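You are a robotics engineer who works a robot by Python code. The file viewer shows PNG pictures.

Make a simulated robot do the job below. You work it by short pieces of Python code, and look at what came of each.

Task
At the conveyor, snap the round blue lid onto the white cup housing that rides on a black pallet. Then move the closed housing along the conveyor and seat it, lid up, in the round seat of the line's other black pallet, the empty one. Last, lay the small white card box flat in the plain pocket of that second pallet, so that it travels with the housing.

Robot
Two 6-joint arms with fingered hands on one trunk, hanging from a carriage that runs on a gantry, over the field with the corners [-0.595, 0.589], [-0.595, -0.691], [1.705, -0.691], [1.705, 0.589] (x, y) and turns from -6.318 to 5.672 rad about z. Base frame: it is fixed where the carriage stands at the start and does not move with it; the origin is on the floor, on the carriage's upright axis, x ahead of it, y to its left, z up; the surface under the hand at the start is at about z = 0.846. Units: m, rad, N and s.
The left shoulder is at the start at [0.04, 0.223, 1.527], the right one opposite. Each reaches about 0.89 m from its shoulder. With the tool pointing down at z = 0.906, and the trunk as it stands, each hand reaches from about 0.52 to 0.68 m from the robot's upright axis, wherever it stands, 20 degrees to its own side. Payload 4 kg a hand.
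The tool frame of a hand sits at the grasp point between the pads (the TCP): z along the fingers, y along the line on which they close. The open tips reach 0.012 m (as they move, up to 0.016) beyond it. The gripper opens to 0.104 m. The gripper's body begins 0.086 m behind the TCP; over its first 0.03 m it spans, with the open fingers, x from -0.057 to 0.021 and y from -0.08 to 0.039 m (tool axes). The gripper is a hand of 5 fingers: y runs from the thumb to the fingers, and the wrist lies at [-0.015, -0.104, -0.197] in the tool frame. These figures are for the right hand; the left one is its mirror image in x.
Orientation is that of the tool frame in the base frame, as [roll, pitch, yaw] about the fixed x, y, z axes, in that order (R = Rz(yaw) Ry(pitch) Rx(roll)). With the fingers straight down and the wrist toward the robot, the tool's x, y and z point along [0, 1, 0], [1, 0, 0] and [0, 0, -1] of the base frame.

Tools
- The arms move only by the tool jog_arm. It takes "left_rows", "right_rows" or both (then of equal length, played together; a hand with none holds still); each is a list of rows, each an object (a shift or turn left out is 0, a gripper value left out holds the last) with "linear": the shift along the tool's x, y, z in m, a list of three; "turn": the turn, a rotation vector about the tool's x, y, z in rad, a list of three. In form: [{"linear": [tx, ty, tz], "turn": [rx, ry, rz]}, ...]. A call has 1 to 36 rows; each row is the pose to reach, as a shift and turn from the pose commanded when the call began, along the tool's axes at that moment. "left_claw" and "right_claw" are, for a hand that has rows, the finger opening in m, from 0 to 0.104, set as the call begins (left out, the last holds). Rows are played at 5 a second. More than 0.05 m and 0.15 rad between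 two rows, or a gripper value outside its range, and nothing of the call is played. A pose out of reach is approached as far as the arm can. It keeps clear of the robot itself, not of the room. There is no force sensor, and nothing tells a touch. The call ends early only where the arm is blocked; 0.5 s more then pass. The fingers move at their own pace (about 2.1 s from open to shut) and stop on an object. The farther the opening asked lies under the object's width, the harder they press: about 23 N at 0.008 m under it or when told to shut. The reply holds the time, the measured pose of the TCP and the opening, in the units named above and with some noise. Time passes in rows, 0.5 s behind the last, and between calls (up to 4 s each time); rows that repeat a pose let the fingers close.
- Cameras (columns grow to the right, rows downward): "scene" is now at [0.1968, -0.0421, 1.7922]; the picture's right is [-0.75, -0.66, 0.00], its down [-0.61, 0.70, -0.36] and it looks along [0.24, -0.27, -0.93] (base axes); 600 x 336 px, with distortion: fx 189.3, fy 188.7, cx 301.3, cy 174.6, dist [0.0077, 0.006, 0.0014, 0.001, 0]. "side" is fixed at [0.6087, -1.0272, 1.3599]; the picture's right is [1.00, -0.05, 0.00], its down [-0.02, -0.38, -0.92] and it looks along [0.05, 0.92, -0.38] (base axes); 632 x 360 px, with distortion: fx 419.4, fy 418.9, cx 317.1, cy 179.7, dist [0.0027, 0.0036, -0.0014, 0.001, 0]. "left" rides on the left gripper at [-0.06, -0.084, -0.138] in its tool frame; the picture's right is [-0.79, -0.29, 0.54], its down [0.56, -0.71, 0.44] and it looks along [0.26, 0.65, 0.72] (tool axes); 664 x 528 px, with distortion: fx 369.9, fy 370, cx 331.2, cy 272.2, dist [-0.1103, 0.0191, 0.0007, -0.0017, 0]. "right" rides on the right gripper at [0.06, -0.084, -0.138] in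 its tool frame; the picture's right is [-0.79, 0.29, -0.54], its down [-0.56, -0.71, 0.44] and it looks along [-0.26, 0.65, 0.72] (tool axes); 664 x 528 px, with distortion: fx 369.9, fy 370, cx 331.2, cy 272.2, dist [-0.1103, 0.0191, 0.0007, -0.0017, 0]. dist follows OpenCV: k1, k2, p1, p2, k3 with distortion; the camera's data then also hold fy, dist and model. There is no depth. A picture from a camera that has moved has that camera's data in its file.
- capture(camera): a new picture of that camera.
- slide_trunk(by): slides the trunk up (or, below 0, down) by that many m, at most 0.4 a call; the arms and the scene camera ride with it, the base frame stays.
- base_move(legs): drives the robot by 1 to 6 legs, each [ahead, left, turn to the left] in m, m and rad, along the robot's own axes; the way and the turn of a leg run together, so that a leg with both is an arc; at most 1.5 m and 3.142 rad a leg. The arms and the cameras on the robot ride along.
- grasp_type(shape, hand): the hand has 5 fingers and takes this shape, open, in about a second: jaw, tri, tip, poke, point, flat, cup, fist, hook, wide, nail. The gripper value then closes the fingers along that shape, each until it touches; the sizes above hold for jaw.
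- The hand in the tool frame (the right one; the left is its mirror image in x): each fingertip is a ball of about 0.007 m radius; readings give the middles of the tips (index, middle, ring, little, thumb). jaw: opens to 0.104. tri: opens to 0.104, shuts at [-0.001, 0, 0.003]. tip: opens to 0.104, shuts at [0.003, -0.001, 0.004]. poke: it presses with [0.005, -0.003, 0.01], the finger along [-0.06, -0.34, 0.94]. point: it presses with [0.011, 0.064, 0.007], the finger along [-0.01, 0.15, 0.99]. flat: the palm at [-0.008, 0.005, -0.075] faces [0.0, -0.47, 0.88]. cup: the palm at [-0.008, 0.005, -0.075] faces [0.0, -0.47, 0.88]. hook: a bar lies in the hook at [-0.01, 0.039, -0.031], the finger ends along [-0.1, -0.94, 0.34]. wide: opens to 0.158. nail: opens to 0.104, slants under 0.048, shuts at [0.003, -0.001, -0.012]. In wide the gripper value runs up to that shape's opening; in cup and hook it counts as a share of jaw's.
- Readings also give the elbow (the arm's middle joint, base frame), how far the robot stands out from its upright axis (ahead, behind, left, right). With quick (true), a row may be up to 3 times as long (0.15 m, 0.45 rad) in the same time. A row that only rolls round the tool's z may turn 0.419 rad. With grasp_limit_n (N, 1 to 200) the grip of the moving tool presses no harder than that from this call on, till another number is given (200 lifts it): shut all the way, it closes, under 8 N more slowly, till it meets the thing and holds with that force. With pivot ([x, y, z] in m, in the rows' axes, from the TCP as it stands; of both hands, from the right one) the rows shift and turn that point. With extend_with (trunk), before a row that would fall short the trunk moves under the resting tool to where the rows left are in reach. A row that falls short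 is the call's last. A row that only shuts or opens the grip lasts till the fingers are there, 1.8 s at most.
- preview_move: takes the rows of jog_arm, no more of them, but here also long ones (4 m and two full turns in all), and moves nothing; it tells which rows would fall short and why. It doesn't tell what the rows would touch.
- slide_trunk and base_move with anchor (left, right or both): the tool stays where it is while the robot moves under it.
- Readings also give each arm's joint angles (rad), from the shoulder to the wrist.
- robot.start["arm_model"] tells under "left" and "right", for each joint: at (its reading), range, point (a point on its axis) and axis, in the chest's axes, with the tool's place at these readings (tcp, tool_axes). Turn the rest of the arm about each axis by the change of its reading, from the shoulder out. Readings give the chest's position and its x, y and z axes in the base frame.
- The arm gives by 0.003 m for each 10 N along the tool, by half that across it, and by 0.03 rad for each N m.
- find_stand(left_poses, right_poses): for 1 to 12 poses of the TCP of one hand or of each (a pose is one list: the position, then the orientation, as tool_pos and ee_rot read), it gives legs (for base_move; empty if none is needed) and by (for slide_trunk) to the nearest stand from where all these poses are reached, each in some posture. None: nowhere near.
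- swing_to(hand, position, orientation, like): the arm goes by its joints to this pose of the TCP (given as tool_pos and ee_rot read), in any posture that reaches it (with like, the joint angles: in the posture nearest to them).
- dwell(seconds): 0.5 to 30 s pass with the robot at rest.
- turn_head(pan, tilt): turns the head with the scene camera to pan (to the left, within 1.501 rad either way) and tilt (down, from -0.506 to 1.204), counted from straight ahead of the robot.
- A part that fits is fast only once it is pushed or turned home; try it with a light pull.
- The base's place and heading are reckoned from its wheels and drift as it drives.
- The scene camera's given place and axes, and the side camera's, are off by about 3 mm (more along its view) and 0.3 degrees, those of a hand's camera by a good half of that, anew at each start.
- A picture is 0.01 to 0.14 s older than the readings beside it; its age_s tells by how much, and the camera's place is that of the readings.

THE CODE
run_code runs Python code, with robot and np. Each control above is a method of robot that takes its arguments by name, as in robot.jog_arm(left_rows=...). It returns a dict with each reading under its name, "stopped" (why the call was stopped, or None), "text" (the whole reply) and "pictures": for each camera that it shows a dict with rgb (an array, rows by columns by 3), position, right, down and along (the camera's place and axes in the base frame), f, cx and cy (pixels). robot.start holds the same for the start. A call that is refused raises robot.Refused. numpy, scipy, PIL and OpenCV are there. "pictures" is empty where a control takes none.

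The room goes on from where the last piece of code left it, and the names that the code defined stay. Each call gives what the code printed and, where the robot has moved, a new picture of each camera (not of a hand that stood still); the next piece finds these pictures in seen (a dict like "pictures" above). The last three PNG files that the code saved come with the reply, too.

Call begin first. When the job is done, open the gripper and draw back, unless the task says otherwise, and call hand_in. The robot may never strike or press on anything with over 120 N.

Request:
begin()

```text
The code runs in /workdir/runs/start0.
time_s: 0.0
left_tool_pos: [0.592, 0.4256, 1.0725]
left_ee_rot: [-3.141, 0.0, 1.571]
left_grip_width: 0.1036
left_shape: jaw
left_fingertips: [[-0.0112, 0.0581, 0.0035], [0.0098, 0.0587, 0.0041], [0.0315, 0.0594, 0.0003], [0.055, 0.0555, -0.0178], [0.0, -0.0592, 0.0021]]
left_joint angles: [0.37, 0.367, 0.0, 1.386, 0.393, -1.124, -0.073]
left_elbow: [0.1845, 0.3468, 1.2388]
right_tool_pos: [0.4219, -0.3652, 1.1337]
right_ee_rot: [3.141, 0.002, 1.57]
right_grip_width: 0.1035
right_shape: jaw
right_fingertips: [[0.0113, 0.0581, 0.0028], [-0.0095, 0.0587, 0.0042], [-0.031, 0.0594, 0.0001], [-0.0549, 0.055, -0.0181], [-0.0001, -0.0592, 0.0022]]
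right_joint angles: [-0.195, 0.572, 0.0, 2.215, 0.382, -1.309, 0.344]
right_elbow: [0.012, -0.4068, 1.2353]
trunk travel left (down, up): [-0.7, 0.1]
robot x, y, heading: [-0.0003, 0.0004, -0.0]
stands out: [0.668, 0.094, 0.487, 0.484]
chest position: [-0.0004, 0.0002, 1.5273]
chest axes: [[1.0, 0.0, 0.0], [0.0, 1.0, 0.0], [0.0, 0.0, 1.0]]
head pan, tilt: [-0.853, 1.201]
at 0 s; pictures: scene, right, left, side
```

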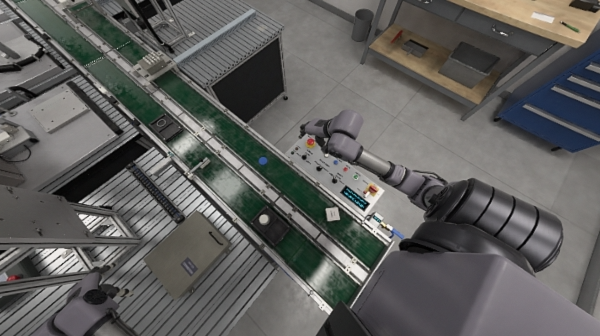

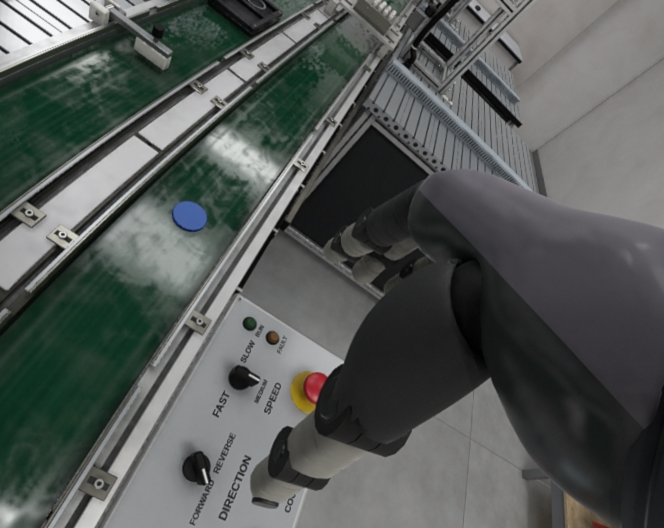

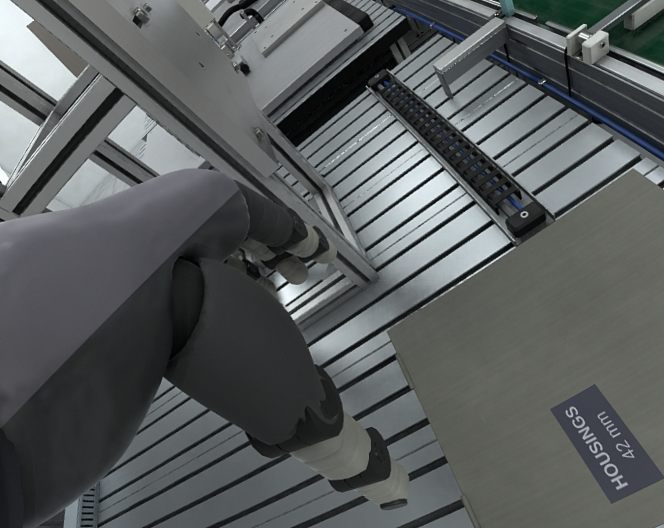

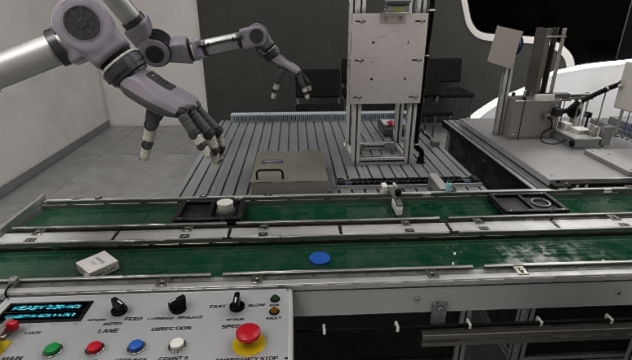

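```python
import numpy as np, cv2
from PIL import Image
st=robot.start
print(st.keys())
for k,v in st['pictures'].items():
    print(k,{a:(b if a!='rgb' else b.shape) for a,b in v.items()})
print(st['arm_model'])
def up(img,name,box=None,s=3):
    if box is not None:
        img=img[box[1]:box[3],box[0]:box[2]]
    im=cv2.resize(img,None,fx=s,fy=s,interpolation=cv2.INTER_CUBIC)
    Image.fromarray(im).save(name)
up(st['pictures']['scene']['rgb'],'a.png',(100,60,420,320),4)
up(st['pictures']['side']['rgb'],'b.png',(0,140,632,360),3)
```

```text
dict_keys(['stopped', 'text', 'time_s', 'left_tool_pos', 'left_ee_rot', 'left_grip_width', 'left_shape', 'left_fingertips', 'left_joint angles', 'left_elbow', 'right_tool_pos', 'right_ee_rot', 'right_grip_width', 'right_shape', 'right_fingertips', 'right_joint angles', 'right_elbow', 'trunk travel left (down, up)', 'robot x, y, heading', 'stands out', 'chest position', 'chest axes', 'head pan, tilt', 'pictures', 'arm_model'])
scene {'position': array([ 0.1968, -0.0421,  1.7922]), 'right': array([-0.753, -0.658,  0.   ]), 'down': array([-0.6133,  0.7018, -0.3624]), 'along': array([ 0.2384, -0.2729, -0.932 ]), 'f': 189.3, 'cx': 301.3, 'cy': 174.6, 'fy': 188.7, 'dist': array([0.0077, 0.006 , 0.0014, 0.001 , 0.    ]), 'model': 'radial', 'age_s': 0.12, 'rgb': (336, 600, 3)}
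right {'position': array([ 0.338 , -0.3053,  1.2739]), 'right': array([ 0.2895, -0.7878,  0.5436]), 'down': array([-0.7061, -0.5592, -0.4343]), 'along': array([ 0.6461, -0.2581, -0.7183]), 'f': 369.9, 'cx': 331.2, 'cy': 272.2, 'fy': 370.0, 'dist': array([-0.1103,  0.0191,  0.0007, -0.0017,  0.    ]), 'model': 'radial', 'age_s': 0.114, 'rgb': (528, 664, 3)}
left {'position': array([0.5097, 0.3643, 1.2096]), 'right': array([-0.288 , -0.7885, -0.5434]), 'down': array([-0.7064,  0.5581, -0.4354]), 'along': array([ 0.6465,  0.2584, -0.7177]), 'f': 369.9, 'cx': 331.2, 'cy': 272.2, 'fy': 370.0, 'dist': array([-0.1103,  0.0191,  0.0007, -0.0017,  0.    ]), 'model': 'radial', 'age_s': 0.121, 'rgb': (528, 664, 3)}
side {'position': array([ 0.6087, -1.0272,  1.3599]), 'right': array([ 0.9985, -0.0546,  0.    ]), 'down': array([-0.0208, -0.3806, -0.9245]), 'along': array([ 0.0505,  0.9231, -0.3811]), 'f': 419.4, 'cx': 317.1, 'cy': 179.7, 'fy': 418.9, 'dist': array([ 0.0027,  0.0036, -0.0014,  0.001 ,  0.    ]), 'model': 'radial', 'age_s': 0.117, 'rgb': (360, 632, 3)}
{'left': {'at': [0.37071, 0.36617, 0.0, 1.38527, 0.39235, -1.12329, -0.07348], 'range': [[-1.15192, 2.96706], [-0.40143, 2.56563], [0.0, 0.0], [0.03491, 2.51327], [-2.86234, 2.86234], [-2.00713, 2.00713], [-3.00197, 3.00197]], 'point': [[0.04, 0.1524, 0.0], [0.04, 0.223, 0.0], [0.0749, 0.26, -0.0898], [0.1846, 0.3462, -0.2885], [0.2862, 0.3634, -0.2971], [0.488, 0.4397, -0.2588], [0.5211, 0.4397, -0.3027]], 'axis': [[0.0, -1.0, 0.0], [0.9321, 0.0, 0.3623], [0.0, 0.0, 0.0], [0.1297, -0.9337, -0.3338], [-0.9785, -0.0661, -0.1956], [0.0585, -0.9973, 0.0441], [-0.6018, 0.0, 0.7986]], 'slides': [False, False, False, False, False, False, False], 'tcp': [0.5925, 0.4247, -0.456], 'tool_axes': [[0.0001, 1.0, 0.0], [1.0, -0.0001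, 0.0], [0.0, 0.0, -1.0]]}, 'right': {'at': [-0.19618, 0.57212, 0.0, 2.21535, 0.38258, -1.3083, 0.34296], 'range': [[-1.15192, 2.96706], [-0.40143, 2.56563], [0.0, 0.0], [0.03491, 2.51327], [-2.86234, 2.86234], [-2.00713, 2.00713], [-3.00197, 3.00197]], 'point': [[0.04, -0.1523, 0.0], [0.04, -0.223, 0.0], [0.0231, -0.2789, -0.0851], [0.0133, -0.4093, -0.2897], [0.1144, -0.3903, -0.2796], [0.3166, -0.3808, -0.1956], [0.3497, -0.3809, -0.2395]], 'axis': [[0.0, -1.0, 0.0], [-0.9808, 0.0, 0.1949], [0.0, 0.0, 0.0], [0.1055, -0.8408, 0.531], [0.8825, 0.3253, 0.3397], [0.269, -0.9415, 0.2028], [0.6016, -0.0002, -0.7988]], 'slides': [False, False, False, False, False, False, False], 'tcp': [0.421, -0.3659, -0.3928], 'tool_axes': [[-0.0004, 1.0, -0.0005], [1.0, 0.0004, -0.0003], [-0.0003, -0.0005, -1.0]]}}
at 0 s; pictures: a.png, b.png
```

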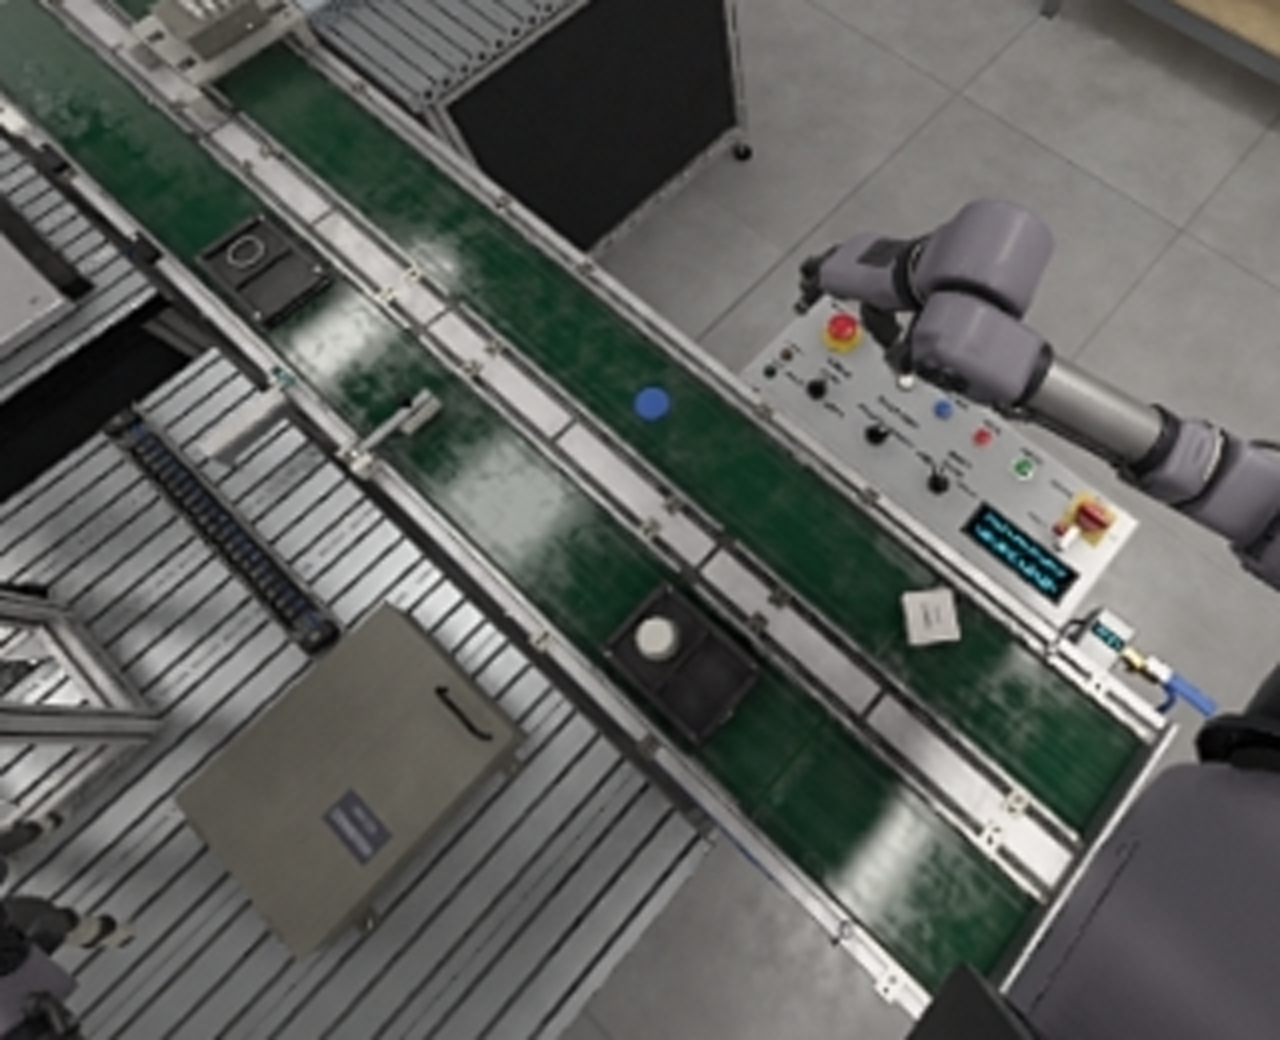

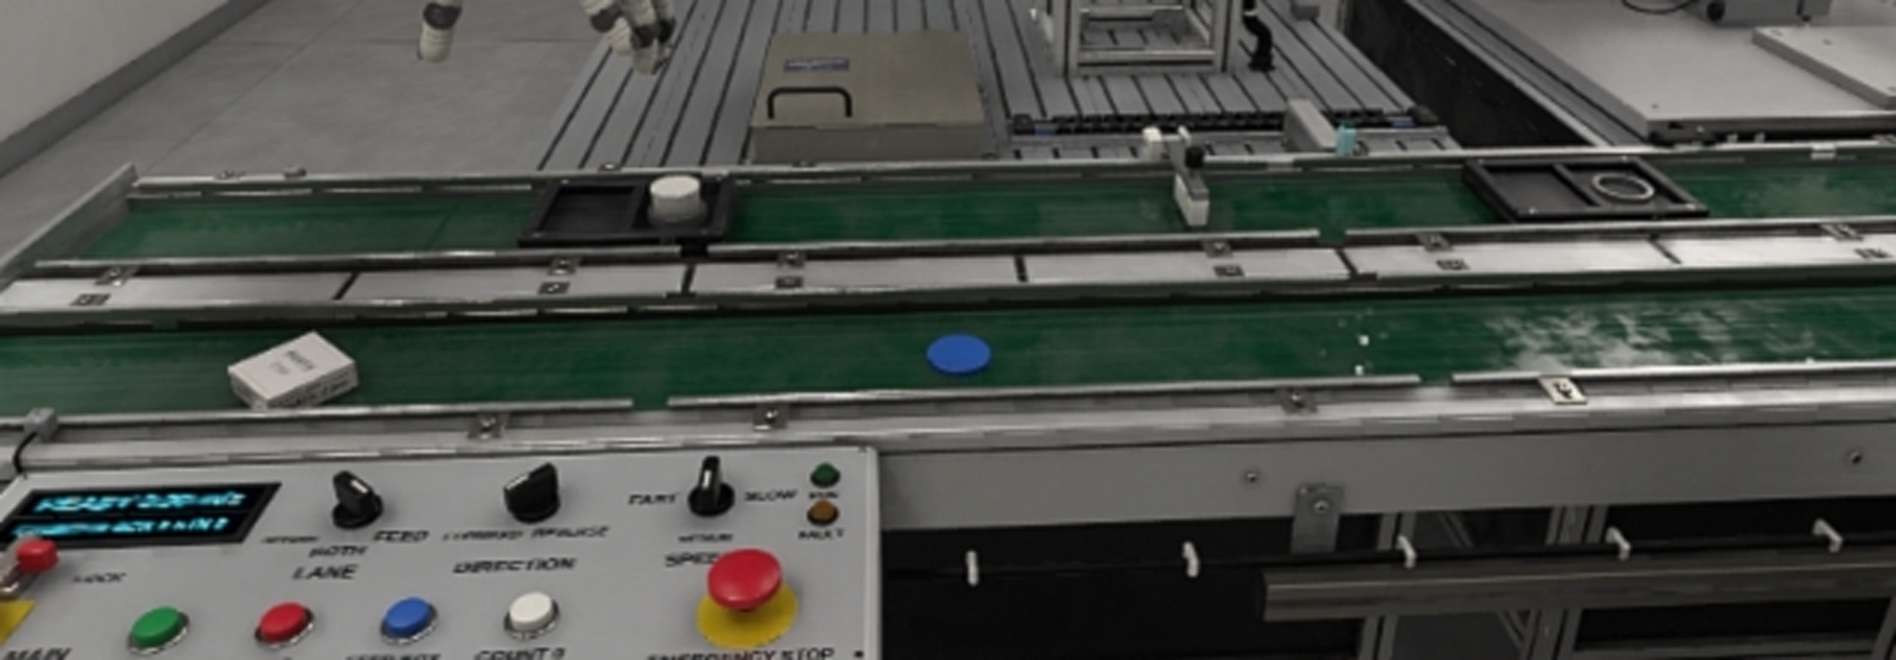

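```python
from scipy.spatial.transform import Rotation as Rot
np.set_printoptions(precision=4,suppress=True,linewidth=160)
def Kof(c): return np.array([[c['f'],0,c['cx']],[0,c.get('fy',c['f']),c['cy']],[0,0,1.]])
def Rof(c): return np.array([c['right'],c['down'],c['along']]).T
def ray(c,u,v):
    p=cv2.undistortPointsIter(np.array([[[u,v]]],float),Kof(c),np.array(c['dist'],float),None,None,(3,50,1e-9))[0,0]
    d=Rof(c)@np.array([p[0],p[1],1]); return np.array(c['position']),d/np.linalg.norm(d)
def onz(c,u,v,z):
    o,d=ray(c,u,v); return o+d*(z-o[2])/d[2]
def proj(c,P):
    P=np.atleast_2d(P).astype(float)
    Q=(P-c['position'])@Rof(c)
    uv,_=cv2.projectPoints(Q,np.zeros(3),np.zeros(3),Kof(c),np.array(c['dist'],float))
    return uv[:,0]
def tri(*obs):
    A=np.zeros((3,3));b=np.zeros(3);rs=[]
    for c,u,v in obs:
        o,d=ray(c,u,v);M=np.eye(3)-np.outer(d,d);A+=M;b+=M@o;rs.append((o,M))
    p=np.linalg.solve(A,b)
    return p,[round(float(np.linalg.norm(M@(p-o))),4) for o,M in rs]
P0=st['pictures']
sc,sd,rc=P0['scene'],P0['side'],P0['right']
print('lid',tri((sc,100+652/4-.5,60+403/4-.5),(sd,959/3-.5,140+353/3-.5),(rc,189.5,215)))
print('cup',tri((sc,100+654/4-.5,60+636/4-.5),(sd,675/3-.5,140+186/3-.5)))
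print('box',tri((sc,100+931/4-.5,60+616/4-.5),(sd,292/3-.5,140+361/3-.5)))
print('seat',tri((sc,100+246/4-.5,60+250/4-.5),(sd,1622/3-.5,140+186/3-.5)))
print('stopper',tri((sc,100+420/4-.5,60+408/4-.5),(sd,1193/3-.5,140+152/3-.5)))
print('estop',tri((sc,100+842/4-.5,60+327/4-.5),(sd,745/3-.5,140+572/3-.5)))
up(rc['rgb'],'a.png',(130,160,250,270),8)
```

```text
lid (array([ 0.6553, -0.2398,  0.85  ]), [0.0018, 0.001, 0.0019])
cup (array([ 0.4192, -0.0211,  0.8875]), [0.0014, 0.0014])
box (array([ 0.1882, -0.2575,  0.8706]), [0.0013, 0.0013])
seat (array([ 1.2737, -0.0226,  0.8657]), [0.0008, 0.0008])
stopper (array([ 0.8648, -0.0272,  0.9044]), [0.0129, 0.0129])
estop (array([ 0.5259, -0.4915,  0.8789]), [0.0005, 0.0005])
at 0 s; pictures: a.png
```

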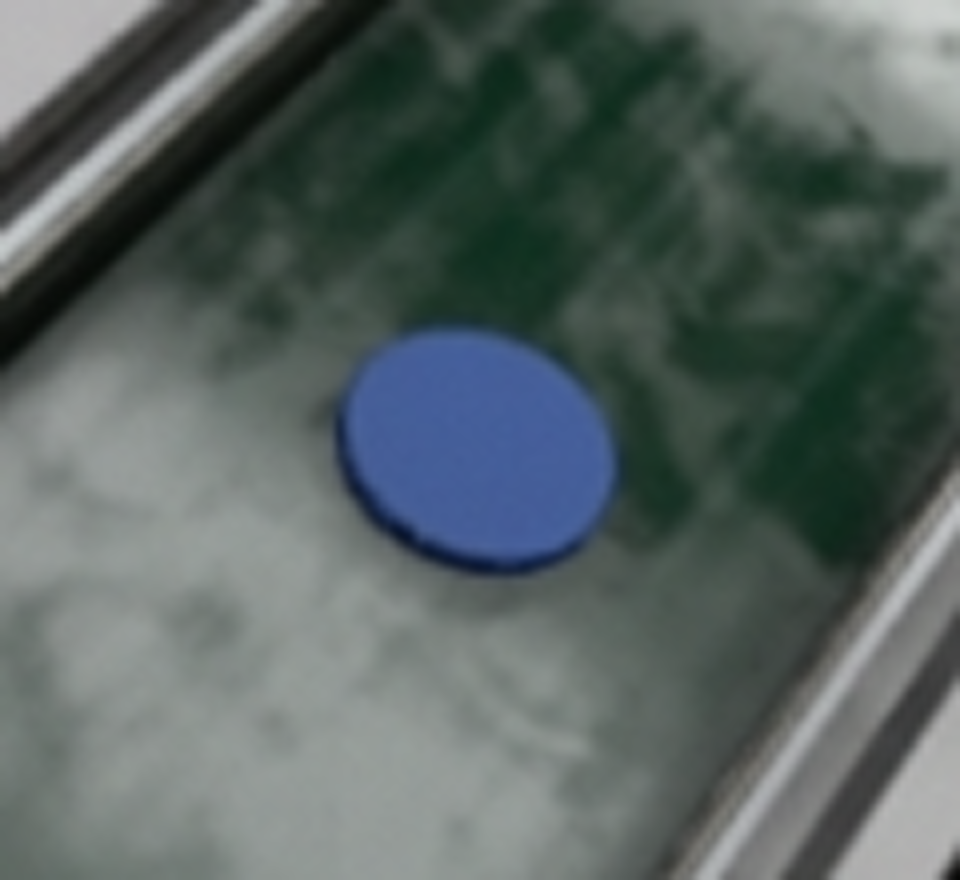

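```python
def save(img,name,s=2): up(img,name,None,s)
r=robot.turn_head(pan=0.0,tilt=0.6)
print(r['text'])
c=robot.capture(camera='scene')['pictures']['scene']; save(c['rgb'],'a.png'); H1=c
r=robot.turn_head(pan=0.0,tilt=1.2)
c=robot.capture(camera='scene')['pictures']['scene']; save(c['rgb'],'b.png'); H2=c
```

```text
time_s: 1.6
left_tool_pos: [0.592, 0.4256, 1.0725]
left_ee_rot: [-3.141, 0.0, 1.571]
left_grip_width: 0.1036
left_shape: jaw
left_fingertips: [[-0.0112, 0.0581, 0.0035], [0.0098, 0.0587, 0.0041], [0.0315, 0.0594, 0.0003], [0.055, 0.0555, -0.0178], [0.0, -0.0592, 0.0021]]
left_joint angles: [0.37, 0.367, 0.0, 1.386, 0.393, -1.124, -0.073]
left_elbow: [0.1845, 0.3468, 1.2388]
right_tool_pos: [0.4219, -0.3652, 1.1337]
right_ee_rot: [3.141, 0.002, 1.57]
right_grip_width: 0.1035
right_shape: jaw
right_fingertips: [[0.0113, 0.0581, 0.0028], [-0.0095, 0.0587, 0.0042], [-0.031, 0.0594, 0.0001], [-0.0549, 0.055, -0.0181], [-0.0001, -0.0592, 0.0022]]
right_joint angles: [-0.195, 0.572, 0.0, 2.215, 0.382, -1.309, 0.344]
right_elbow: [0.012, -0.4068, 1.2353]
trunk travel left (down, up): [-0.7, 0.1]
robot x, y, heading: [-0.0003, 0.0004, -0.0]
stands out: [0.668, 0.094, 0.487, 0.484]
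chest position: [-0.0004, 0.0002, 1.5273]
chest axes: [[1.0, 0.0, 0.0], [0.0, 1.0, 0.0], [0.0, 0.0, 1.0]]
head pan, tilt: [0.0, 0.602]
at 3 s; pictures: scene, side, a.png, b.png
```

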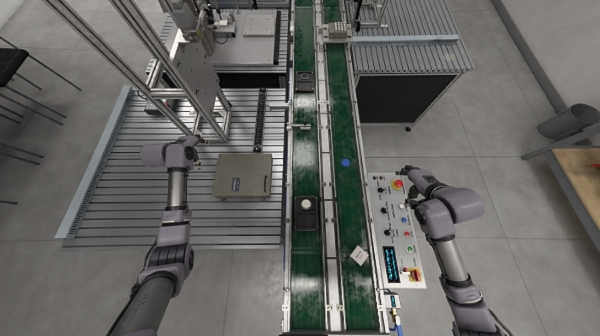

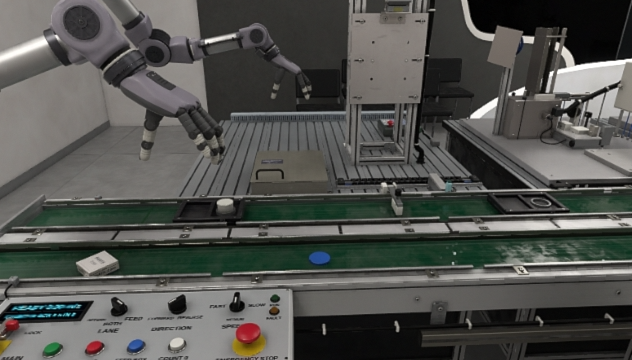

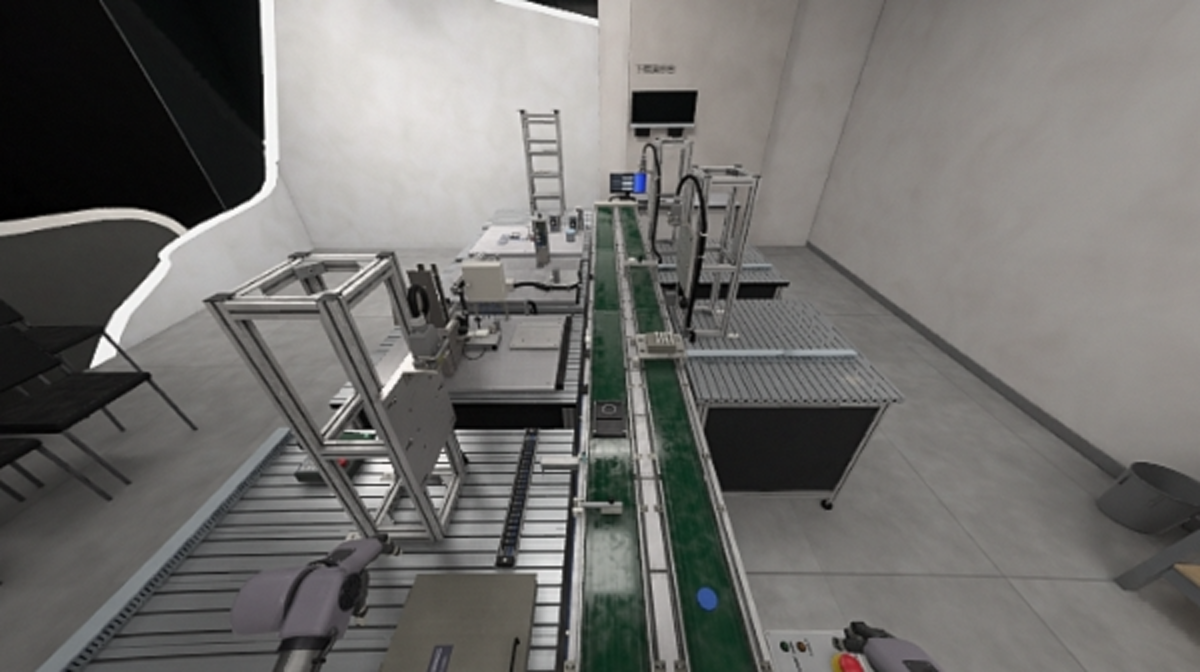

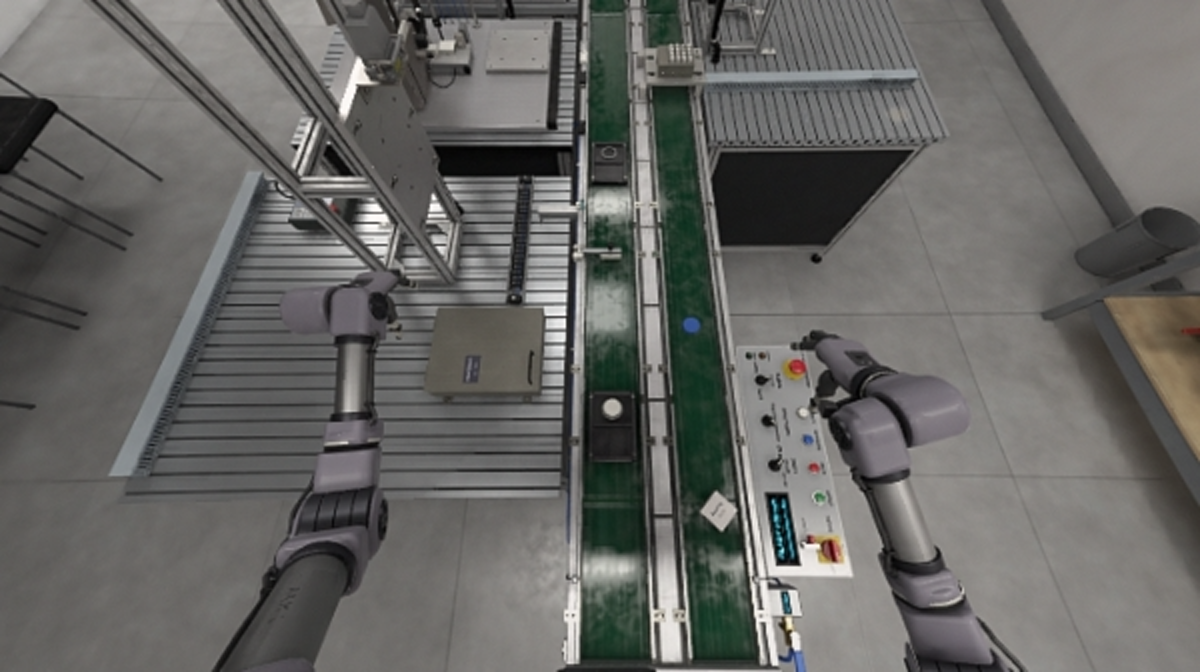

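```python
from scipy.optimize import least_squares
AM=st['arm_model']
def fk(hand,q,chain=False):
    m=AM[hand];T=np.eye(4);pts=[]
    for i in range(7):
        a=np.array(m['axis'][i]);p=np.array(m['point'][i])
        pts.append((T@np.r_[p,1])[:3])
        if np.linalg.norm(a)<.5: continue
        R=Rot.from_rotvec(a/np.linalg.norm(a)*(q[i]-m['at'][i])).as_matrix()
        Ti=np.eye(4);Ti[:3,:3]=R;Ti[:3,3]=p-R@p
        T=T@Ti
    T0=np.eye(4);T0[:3,:3]=np.array(m['tool_axes']).T;T0[:3,3]=m['tcp']
    T=T@T0
    return (T,np.array(pts)) if chain else T
IDX=[0,1,3,4,5,6]
def ik(hand,p,R,chest,head=0.,q0=None):
    Rc=Rot.from_euler('z',head).as_matrix()
    pl=Rc.T@(np.array(p)-np.array(chest));Rl=Rc.T@R
    m=AM[hand];rg=np.array(m['range'])[IDX]
    q0=np.array(m['at'] if q0 is None else q0,float)
    def f(x):
        q=q0.copy();q[IDX]=x;T=fk(hand,q)
        return np.r_[T[:3,3]-pl,0.2*Rot.from_matrix(T[:3,:3]@Rl.T).as_rotvec()]
    s=least_squares(f,np.clip(q0[IDX],rg[:,0]+1e-3,rg[:,1]-1e-3),bounds=(rg[:,0],rg[:,1]))
    q=q0.copy();q[IDX]=s.x
    return q,float(np.linalg.norm(s.fun))
RD=np.array([[0,1,0],[1,0,0],[0,0,-1.]]).T
def Rz(a): return Rot.from_euler('z',a).as_matrix()
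def Rx(a): return Rot.from_euler('x',a).as_matrix()
def Ry(a): return Rot.from_euler('y',a).as_matrix()
for cz in (1.527,1.42):
  for p in ([0.655,-0.24,0.85],[0.655,-0.24,1.0],[0.42,-0.02,0.89],[0.55,-0.02,0.89],[0.55,-0.15,0.89],[0.45,-0.22,0.89],[0.35,-0.22,0.89]):
    q,e=ik('right',p,RD,[0,0,cz]);print(cz,p,q,round(e,4))
```

```text
1.527 [0.655, -0.24, 0.85] [ 0.7059 -0.0418  0.      0.1674 -0.1724 -0.1785  0.1711] 0.0419
1.527 [0.655, -0.24, 1.0] [ 0.5403 -0.0558  0.      0.958  -0.0738 -0.8537  0.0426] 0.0
1.527 [0.42, -0.02, 0.89] [-0.051  -0.4014  0.      1.2147 -0.3188 -0.5469  0.0486] 0.0485
1.527 [0.55, -0.02, 0.89] [ 0.3567 -0.3932  0.      0.625  -0.9079 -0.4848  0.73  ] 0.0
1.527 [0.55, -0.15, 0.89] [ 0.2637 -0.2185  0.      0.9492 -0.3697 -0.5906  0.2288] 0.0
1.527 [0.45, -0.22, 0.89] [-0.0601 -0.1192  0.      1.4052 -0.1409 -0.7008  0.0304] 0.0
1.527 [0.35, -0.22, 0.89] [-0.3385 -0.1452  0.      1.652  -0.13   -0.6669 -0.019 ] 0.0
1.42 [0.655, -0.24, 0.85] [ 0.5891 -0.0512  0.      0.7293 -0.0821 -0.6742  0.0613] 0.0
1.42 [0.655, -0.24, 1.0] [ 0.5456 -0.0669  0.      1.2979 -0.0716 -1.1984  0.0194] 0.0
1.42 [0.42, -0.02, 0.89] [-0.0908 -0.4014  0.      1.6907 -0.0148 -1.0253 -0.2064] 0.083
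1.42 [0.55, -0.02, 0.89] [ 0.3027 -0.4014  0.      1.1768 -0.3098 -0.8995  0.0984] 0.0453
1.42 [0.55, -0.15, 0.89] [ 0.1951 -0.288   0.      1.4079 -0.3165 -0.9646  0.0561] 0.0
1.42 [0.45, -0.22, 0.89] [-0.0962 -0.1667  0.      1.7972 -0.1414 -1.0525 -0.0429] 0.0
1.42 [0.35, -0.22, 0.89] [-0.3845 -0.2191  0.      2.0429 -0.1329 -1.006  -0.1173] 0.0
at 3 s; pictures: none, as the robot has not moved
```

```python
S={'r':r}
def rd(): return S['r']
def pose(hand,r=None):
    r=r or S['r']
    return np.array(r[hand+'_tool_pos'],float),Rot.from_euler('xyz',r[hand+'_ee_rot']).as_matrix()
CMD={}
def sync(hands=('left','right')):
    for h in hands: CMD[h]=pose(h)
sync()
def rep(hands=('left','right')):
    r=S['r']
    for h in hands:
        print(h,np.array(r[h+'_tool_pos']),np.array(r[h+'_ee_rot']),'w',r[h+'_grip_width'],'q',np.array(r[h+'_joint angles']),'| cmd-meas',(CMD[h][0]-pose(h)[0]))
    print('t',r['time_s'],'base',r['robot x, y, heading'],'chest',r['chest position'],'stopped',r['stopped'])
def mkrows(hand,p,R,step,astep,n=None):
    p0,R0=CMD[hand]
    d=R0.T@(np.array(p)-p0);w=Rot.from_matrix(R0.T@R).as_rotvec()
    if n is None: n=max(1,int(np.ceil(max(np.linalg.norm(d)/step,np.linalg.norm(w)/astep))))
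    return [{'linear':(d*(i+1)/n).tolist(),'turn':(w*(i+1)/n).tolist()} for i in range(n)]
def goto(hand,p=None,R=None,claw=None,step=0.03,astep=0.1,hold=0,**kw):
    p=CMD[hand][0] if p is None else np.array(p,float)
    R=CMD[hand][1] if R is None else R
    rows=mkrows(hand,p,R,step,astep)
    if len(rows)+hold>36:
        p0,R0=CMD[hand]
        Rm=R0@Rot.from_rotvec(0.5*Rot.from_matrix(R0.T@R).as_rotvec()).as_matrix()
        r=goto(hand,(p0+p)/2,Rm,claw,step,astep,0,**kw)
        if r['stopped']: return r
        return goto(hand,p,R,claw,step,astep,hold,**kw)
    rows+= [rows[-1]]*hold
    a={hand+'_rows':rows}
    if claw is not None: a[hand+'_claw']=claw
    r=robot.jog_arm(**a,**kw);S['r']=r
    CMD[hand]=(p,R)
    if r['stopped']:
        print('STOPPED',r['stopped']);sync((hand,))
    return r
def cap(name):
    return robot.capture(camera=name)['pictures'][name]
r=goto('right',[0.60,-0.25,1.0],RD)
print(r['text']);rep()
c=cap('right');R1=c
print(proj(c,[0.655,-0.24,0.85]))
```

```text
time_s: 5.2
left_tool_pos: [0.5919, 0.4253, 1.0723]
left_ee_rot: [-3.141, 0.0, 1.571]
left_grip_width: 0.1036
left_shape: jaw
left_fingertips: [[-0.0112, 0.0581, 0.0035], [0.0098, 0.0587, 0.0041], [0.0315, 0.0594, 0.0003], [0.055, 0.0555, -0.0178], [0.0, -0.0592, 0.0021]]
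left_joint angles: [0.37, 0.367, 0.0, 1.386, 0.391, -1.124, -0.073]
left_elbow: [0.1845, 0.3468, 1.2388]
right_tool_pos: [0.6002, -0.2508, 1.0006]
right_ee_rot: [-3.139, 0.0, 1.573]
right_grip_width: 0.1038
right_shape: jaw
right_fingertips: [[0.0113, 0.0581, 0.0028], [-0.0095, 0.0587, 0.0042], [-0.031, 0.0594, 0.0001], [-0.0549, 0.055, -0.0181], [-0.0001, -0.0592, 0.0022]]
right_joint angles: [0.347, -0.044, 0.0, 1.267, -0.049, -0.972, 0.014]
right_elbow: [0.1853, -0.2077, 1.2151]
right joints allow a turn about the tool's z of: [1.745, -1.396]
trunk travel left (down, up): [-0.7, 0.1]
robot x, y, heading: [-0.0003, 0.0004, -0.0]
stands out: [0.676, 0.094, 0.487, 0.313]
chest position: [-0.0005, 0.0002, 1.5273]
chest axes: [[1.0, 0.0, -0.0001], [0.0, 1.0, -0.0001], [0.0001, 0.0001, 1.0]]
head pan, tilt: [0.0, 1.201]
left [0.5919 0.4253 1.0723] [-3.141  0.     1.571] w 0.1036 q [ 0.37   0.367  0.     1.386  0.391 -1.124 -0.073] | cmd-meas [0.0001 0.0003 0.0001]
right [ 0.6002 -0.2508  1.0006] [-3.139  0.     1.573] w 0.1038 q [ 0.347 -0.044  0.     1.267 -0.049 -0.972  0.014] | cmd-meas [-0.0002  0.0008 -0.0006]
t 5.2 base [-0.0003, 0.0004, -0.0] chest [-0.0005, 0.0002, 1.5273] stopped None
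[[240.6418 338.0864]]
at 5 s; pictures: scene, right, side
```

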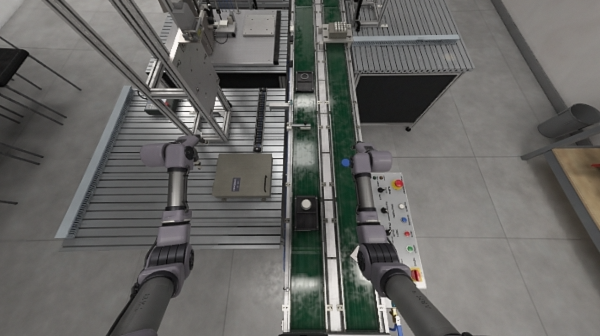

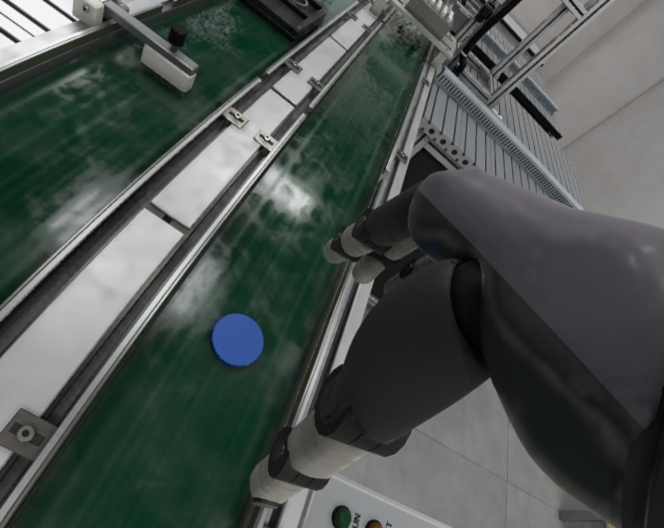

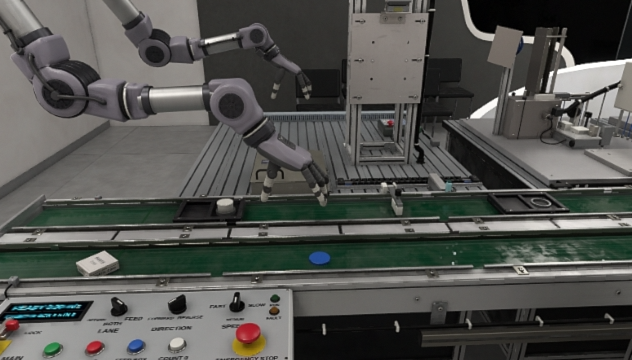

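```python
r=goto('right',[0.60,-0.285,0.92],Ry(-0.35)@RD)
rep(['right'])
c=cap('right');R2=c
uv=proj(c,[0.655,-0.24,0.85])[0];print(uv,c['position'])
def crop(c,P,name,half=60,s=8):
    u,v=proj(c,P)[0].astype(int)
    H,W=c['rgb'].shape[:2]
    x0=int(np.clip(u-half,0,W-2*half));y0=int(np.clip(v-half,0,H-2*half))
    up(c['rgb'],name,(x0,y0,x0+2*half,y0+2*half),s);print(name,'origin',x0,y0,'scale',s)
crop(c,[0.655,-0.24,0.85],'a.png')
```

```text
right [ 0.5991 -0.284   0.9199] [ 2.787 -0.005  1.572] w 0.1039 q [ 0.246  0.028  0.     0.997  0.106 -0.246 -0.084] | cmd-meas [ 0.0009 -0.001   0.0001]
t 6.4 base [-0.0003, 0.0004, -0.0] chest [-0.0004, 0.0002, 1.5273] stopped None
[214.552  316.9156] [ 0.4729 -0.2239  1.0221]
a.png origin 154 256 scale 8
at 6 s; pictures: scene, right, side, a.png
```

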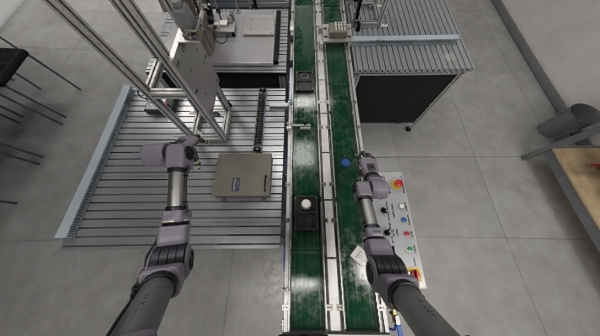

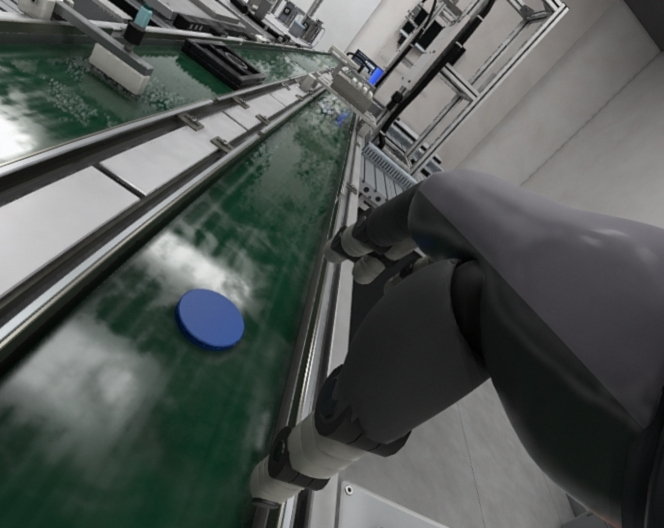

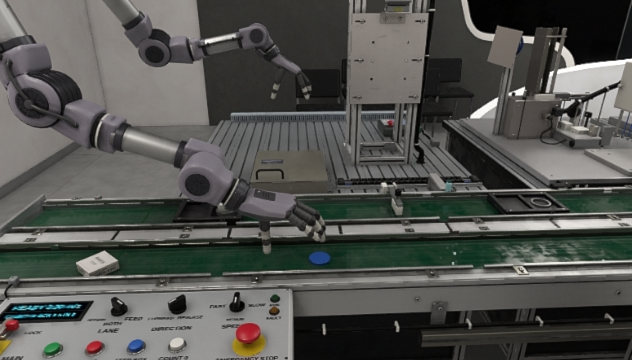

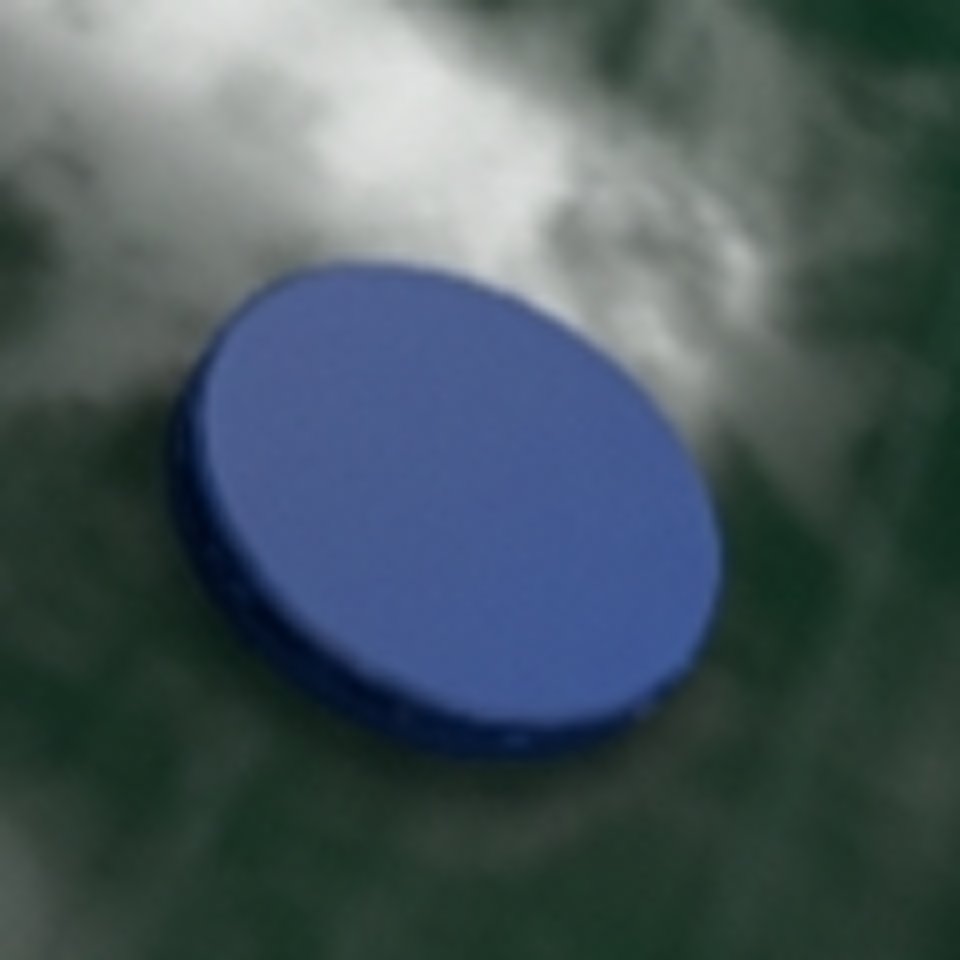

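```python
from scipy import ndimage as ndi
def rays(c,uv):
    uv=np.asarray(uv,float).reshape(-1,1,2)
    p=cv2.undistortPointsIter(uv,Kof(c),np.array(c['dist'],float),None,None,(3,50,1e-9))[:,0]
    d=np.c_[p,np.ones(len(p))]@Rof(c).T
    return d/np.linalg.norm(d,axis=1)[:,None]
def onzs(c,uv,z):
    d=rays(c,uv);o=np.array(c['position']);return o+d*((z-o[2])/d[:,2])[:,None]
def circ(C,r,n=72,a0=0,a1=2*np.pi):
    t=np.linspace(a0,a1,n,endpoint=False);return np.c_[C[0]+r*np.cos(t),C[1]+r*np.sin(t),np.full(n,C[2])]
def edges(c,F,C,r,w=5,n=72,sign=-1,a0=0,a1=2*np.pi):
    P=proj(c,circ(C,r,n,a0,a1));Q=proj(c,circ(C,r*1.02,n,a0,a1))
    T=proj(c,circ(C,r,n,a0+.01,a1+.01))-P;T/=np.linalg.norm(T,axis=1)[:,None]
    N=np.c_[T[:,1],-T[:,0]];N*=np.sign(((Q-P)*N).sum(1))[:,None]
    s=np.arange(-w,w+.01,.1);out=[];g=[]
    for p,nn in zip(P,N):
        xy=p+s[:,None]*nn
        v=ndi.map_coordinates(F,[xy[:,1],xy[:,0]],order=3,mode='nearest',prefilter=False)
        d=sign*np.gradient(v)*10;i=np.argmax(d);out.append(xy[i]);g.append(d[i])
    return np.array(out),np.array(g)
def fitc(P):
    A=np.c_[2*P[:,:2],np.ones(len(P))];b=(P[:,:2]**2).sum(1)
    x=np.linalg.lstsq(A,b,rcond=None)[0];x0=[x[0],x[1],np.sqrt(x[2]+x[0]**2+x[1]**2)]
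    s=least_squares(lambda x:np.hypot(P[:,0]-x[0],P[:,1]-x[1])-x[2],x0,loss='soft_l1',f_scale=0.0002)
    return s.x,np.std(s.fun)
def lidtop(c):
    I=c['rgb'].astype(float)
    m=((I[...,2]-I[...,0]>35)&(I[...,2]>105)&(I[...,2]-I[...,1]>25)).astype(np.uint8)
    n,l,stt,ce=cv2.connectedComponentsWithStats(m);i=1+np.argmax(stt[1:,4])
    cs,_=cv2.findContours((l==i).astype(np.uint8),cv2.RETR_EXTERNAL,cv2.CHAIN_APPROX_NONE)
    return cs[0][:,0].astype(float)
for z in (0.846,0.850,0.852,0.856):
    for c in (rc,R1,R2):
        x,e=fitc(onzs(c,lidtop(c),z));print(z,x,round(e,5))
```

```text
0.846 [ 0.6586 -0.2374  0.0225] 0.00047
0.846 [ 0.6553 -0.239   0.0228] 0.0003
0.846 [ 0.6591 -0.2388  0.0229] 0.00028
0.85 [ 0.6556 -0.2381  0.0223] 0.00047
0.85 [ 0.6534 -0.2384  0.0225] 0.0003
0.85 [ 0.6549 -0.2385  0.0224] 0.00027
0.852 [ 0.6541 -0.2384  0.0222] 0.00046
0.852 [ 0.6524 -0.238   0.0223] 0.0003
0.852 [ 0.6528 -0.2383  0.0221] 0.00027
0.856 [ 0.6511 -0.239   0.0219] 0.00046
0.856 [ 0.6505 -0.2373  0.022 ] 0.00029
0.856 [ 0.6485 -0.238   0.0216] 0.00026
at 6 s; pictures: none, as the robot has not moved
```

```python
r=goto('right',[0.58,-0.29,1.02],RD)
r=goto('right',[0.42,-0.30,1.15],RD)
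r=goto('left',[0.50,0.26,1.15],RD)
def grip(hand,w,n=3,**kw):
    r=robot.jog_arm(**{hand+'_rows':[{'linear':[0,0,0]}]*n,hand+'_claw':w},**kw);S['r']=r;return r
TIPS={}
for sh in ('tri','nail','jaw'):
    S['r']=robot.grasp_type(shape=sh,hand='left')
    for w in (0.075,0.06,0.052,0.045,0.04):
        r=grip('left',w,4)
        TIPS[sh,w]=np.array(r['left_fingertips'])
        print(sh,w,r['left_grip_width'],r['left_fingertips'])
rep()
```

```text
tri 0.075 0.0768 [[-0.0099, 0.0434, 0.0049], [0.0102, 0.044, 0.0042], [0.0262, -0.007, -0.055], [0.0428, -0.0105, -0.0609], [0.0003, -0.0457, 0.0033]]
tri 0.06 0.0616 [[-0.0085, 0.0375, 0.004], [0.0106, 0.0376, 0.0044], [0.0254, -0.007, -0.0559], [0.0417, -0.0097, -0.0617], [0.0005, -0.0385, 0.0026]]
tri 0.052 0.0515 [[-0.0084, 0.0336, 0.0037], [0.0104, 0.033, 0.0035], [0.0258, -0.0067, -0.0555], [0.0417, -0.0097, -0.0617], [-0.0006, -0.0345, 0.003]]
tri 0.045 0.0448 [[-0.0086, 0.0303, 0.004], [0.0103, 0.0294, 0.0046], [0.0258, -0.0067, -0.0555], [0.0417, -0.0097, -0.0617], [0.0001, -0.031, 0.0028]]
tri 0.04 0.0396 [[-0.0082, 0.0275, 0.0038], [0.0103, 0.0266, 0.0042], [0.0258, -0.0067, -0.0555], [0.0415, -0.0098, -0.0615], [0.0002, -0.0286, 0.0022]]
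nail 0.075 0.0747 [[-0.0091, 0.0444, 0.0045], [0.0101, -0.0039, -0.0465], [0.0258, -0.0067, -0.0555], [0.0422, -0.0097, -0.0619], [0.0005, -0.0455, 0.0034]]
nail 0.06 0.0265 [[-0.0078, 0.0245, -0.0028], [0.0103, -0.0027, -0.0562], [0.0271, -0.0062, -0.0644], [0.0417, -0.0096, -0.0686], [-0.0012, -0.025, -0.0038]]
nail 0.052 0.0515 [[-0.0088, 0.0319, -0.0094], [0.0101, -0.0042, -0.0476], [0.0262, -0.0067, -0.0553], [0.0421, -0.0105, -0.0616], [0.0001, -0.0339, -0.0106]]
nail 0.045 0.0435 [[-0.0091, 0.0294, -0.0123], [0.0101, -0.0042, -0.0476], [0.0261, -0.0067, -0.0563], [0.0421, -0.0105, -0.0616], [-0.0019, -0.0298, -0.0134]]
nail 0.04 0.0391 [[-0.0086, 0.0253, -0.0115], [0.0101, -0.0042, -0.0476], [0.0252, -0.0067, -0.0553], [0.0421, -0.0105, -0.0616], [-0.001, -0.0277, -0.0125]]
jaw 0.075 0.0749 [[-0.0096, 0.0445, 0.0036], [0.0105, 0.0445, 0.0044], [0.0299, 0.045, 0.0003], [0.0534, 0.0447, -0.0129], [0.0004, -0.0458, 0.0035]]
jaw 0.06 0.0594 [[-0.0082, 0.0373, 0.0042], [0.0104, 0.037, 0.0044], [0.0295, 0.0382, 0.0], [0.0508, 0.0386, -0.0116], [0.0003, -0.0375, 0.003]]
jaw 0.052 0.0524 [[-0.009, 0.0331, 0.0046], [0.0101, 0.0328, 0.0042], [0.0298, 0.0341, 0.0], [0.05, 0.0341, -0.0129], [0.0005, -0.0344, 0.0036]]
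jaw 0.045 0.0452 [[-0.008, 0.0307, 0.0041], [0.0101, 0.0299, 0.005], [0.028, 0.0296, 0.0003], [0.0502, 0.0307, -0.0121], [-0.0004, -0.0305, 0.0025]]
jaw 0.04 0.0386 [[-0.0077, 0.0263, 0.0041], [0.0099, 0.0273, 0.0043], [0.0278, 0.0281, 0.0001], [0.0494, 0.0277, -0.0121], [-0.0009, -0.0272, 0.0025]]
left [0.5001 0.2588 1.1487] [-3.141  0.     1.571] w 0.0386 q [ 0.168 -0.049  0.     2.019 -0.044 -1.541 -0.021] | cmd-meas [-0.0001  0.0012  0.0013]
right [ 0.4199 -0.3009  1.1504] [-3.141 -0.003  1.57 ] w 0.1039 q [-0.082  0.201  0.     2.288  0.152 -1.55   0.133] | cmd-meas [ 0.0001  0.0009 -0.0004]
t 36.6 base [-0.0003, 0.0004, -0.0] chest [-0.0004, 0.0002, 1.5273] stopped None
at 37 s; pictures: scene, right, left, side
```

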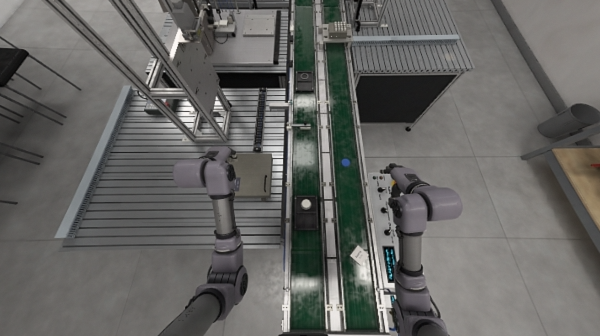

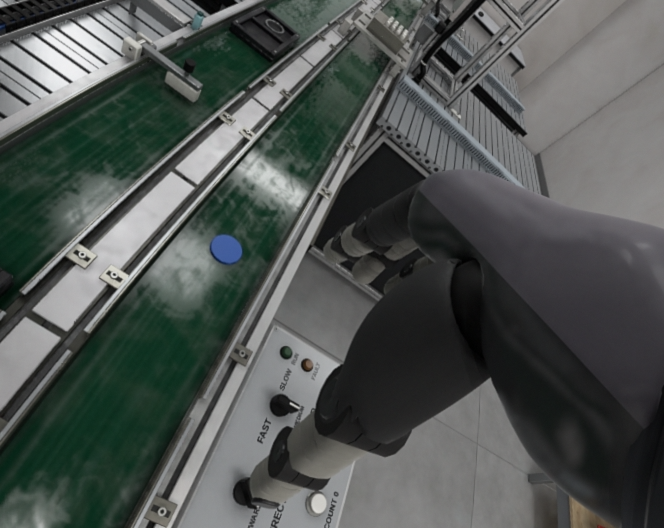

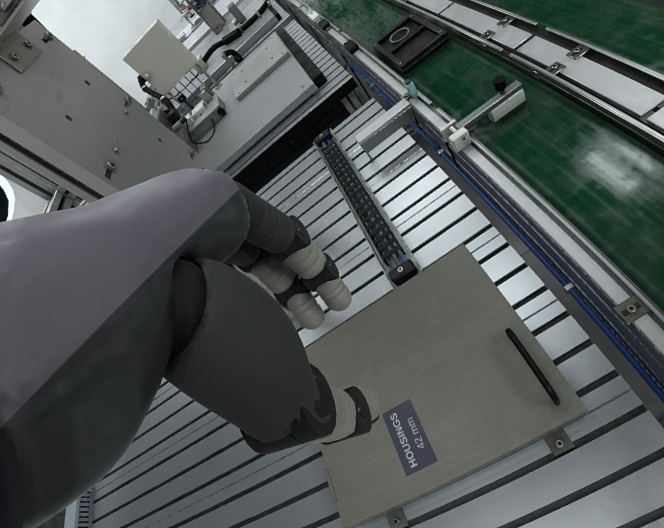

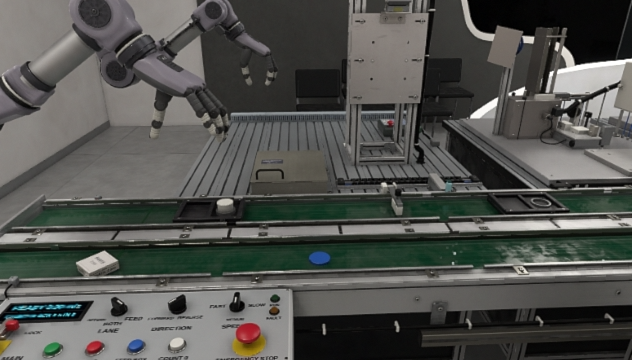

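```python
S['r']=robot.grasp_type(shape='tri',hand='left')
r=robot.base_move(legs=[[-0.08,-0.30,0]]);S['r']=r;sync();rep()
r=robot.slide_trunk(by=-0.08);S['r']=r;sync();rep()
r=goto('left',[0.36,-0.0,1.03],RD,claw=0.075);rep(['left'])
c=cap('left');L1=c
crop(c,[0.419,-0.021,0.8875],'a.png',80,6)
```

```text
left [ 0.422  -0.0367  1.1483] [-3.141  0.     1.571] w 0.0972 q [ 0.168 -0.049  0.     2.019 -0.044 -1.541 -0.021] | cmd-meas [0. 0. 0.]
right [ 0.3412 -0.5985  1.1503] [-3.141 -0.003  1.57 ] w 0.1039 q [-0.082  0.201  0.     2.288  0.152 -1.55   0.134] | cmd-meas [0. 0. 0.]
t 40.0 base [-0.0778, -0.2944, -0.003] chest [-0.0777, -0.2954, 1.5265] stopped None
left [ 0.4205 -0.0373  1.0689] [-3.141  0.     1.571] w 0.0972 q [ 0.168 -0.049  0.     2.021 -0.044 -1.543 -0.021] | cmd-meas [0. 0. 0.]
right [ 0.3427 -0.5988  1.0718] [ 3.14  -0.003  1.57 ] w 0.1039 q [-0.082  0.201  0.     2.29   0.152 -1.552  0.134] | cmd-meas [0. 0. 0.]
t 41.6 base [-0.078, -0.2949, -0.001] chest [-0.0788, -0.2975, 1.4479] stopped None
left [0.3622 0.0006 1.0301] [3.14  0.    1.573] w 0.0742 q [-0.07   0.133  0.     2.14   0.101 -1.419  0.073] | cmd-meas [-0.0022 -0.0006 -0.0001]
t 42.8 base [-0.078, -0.2949, -0.003] chest [-0.0786, -0.2976, 1.4479] stopped None
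a.png origin 350 247 scale 6
at 43 s; pictures: scene, right, left, side, a.png
```

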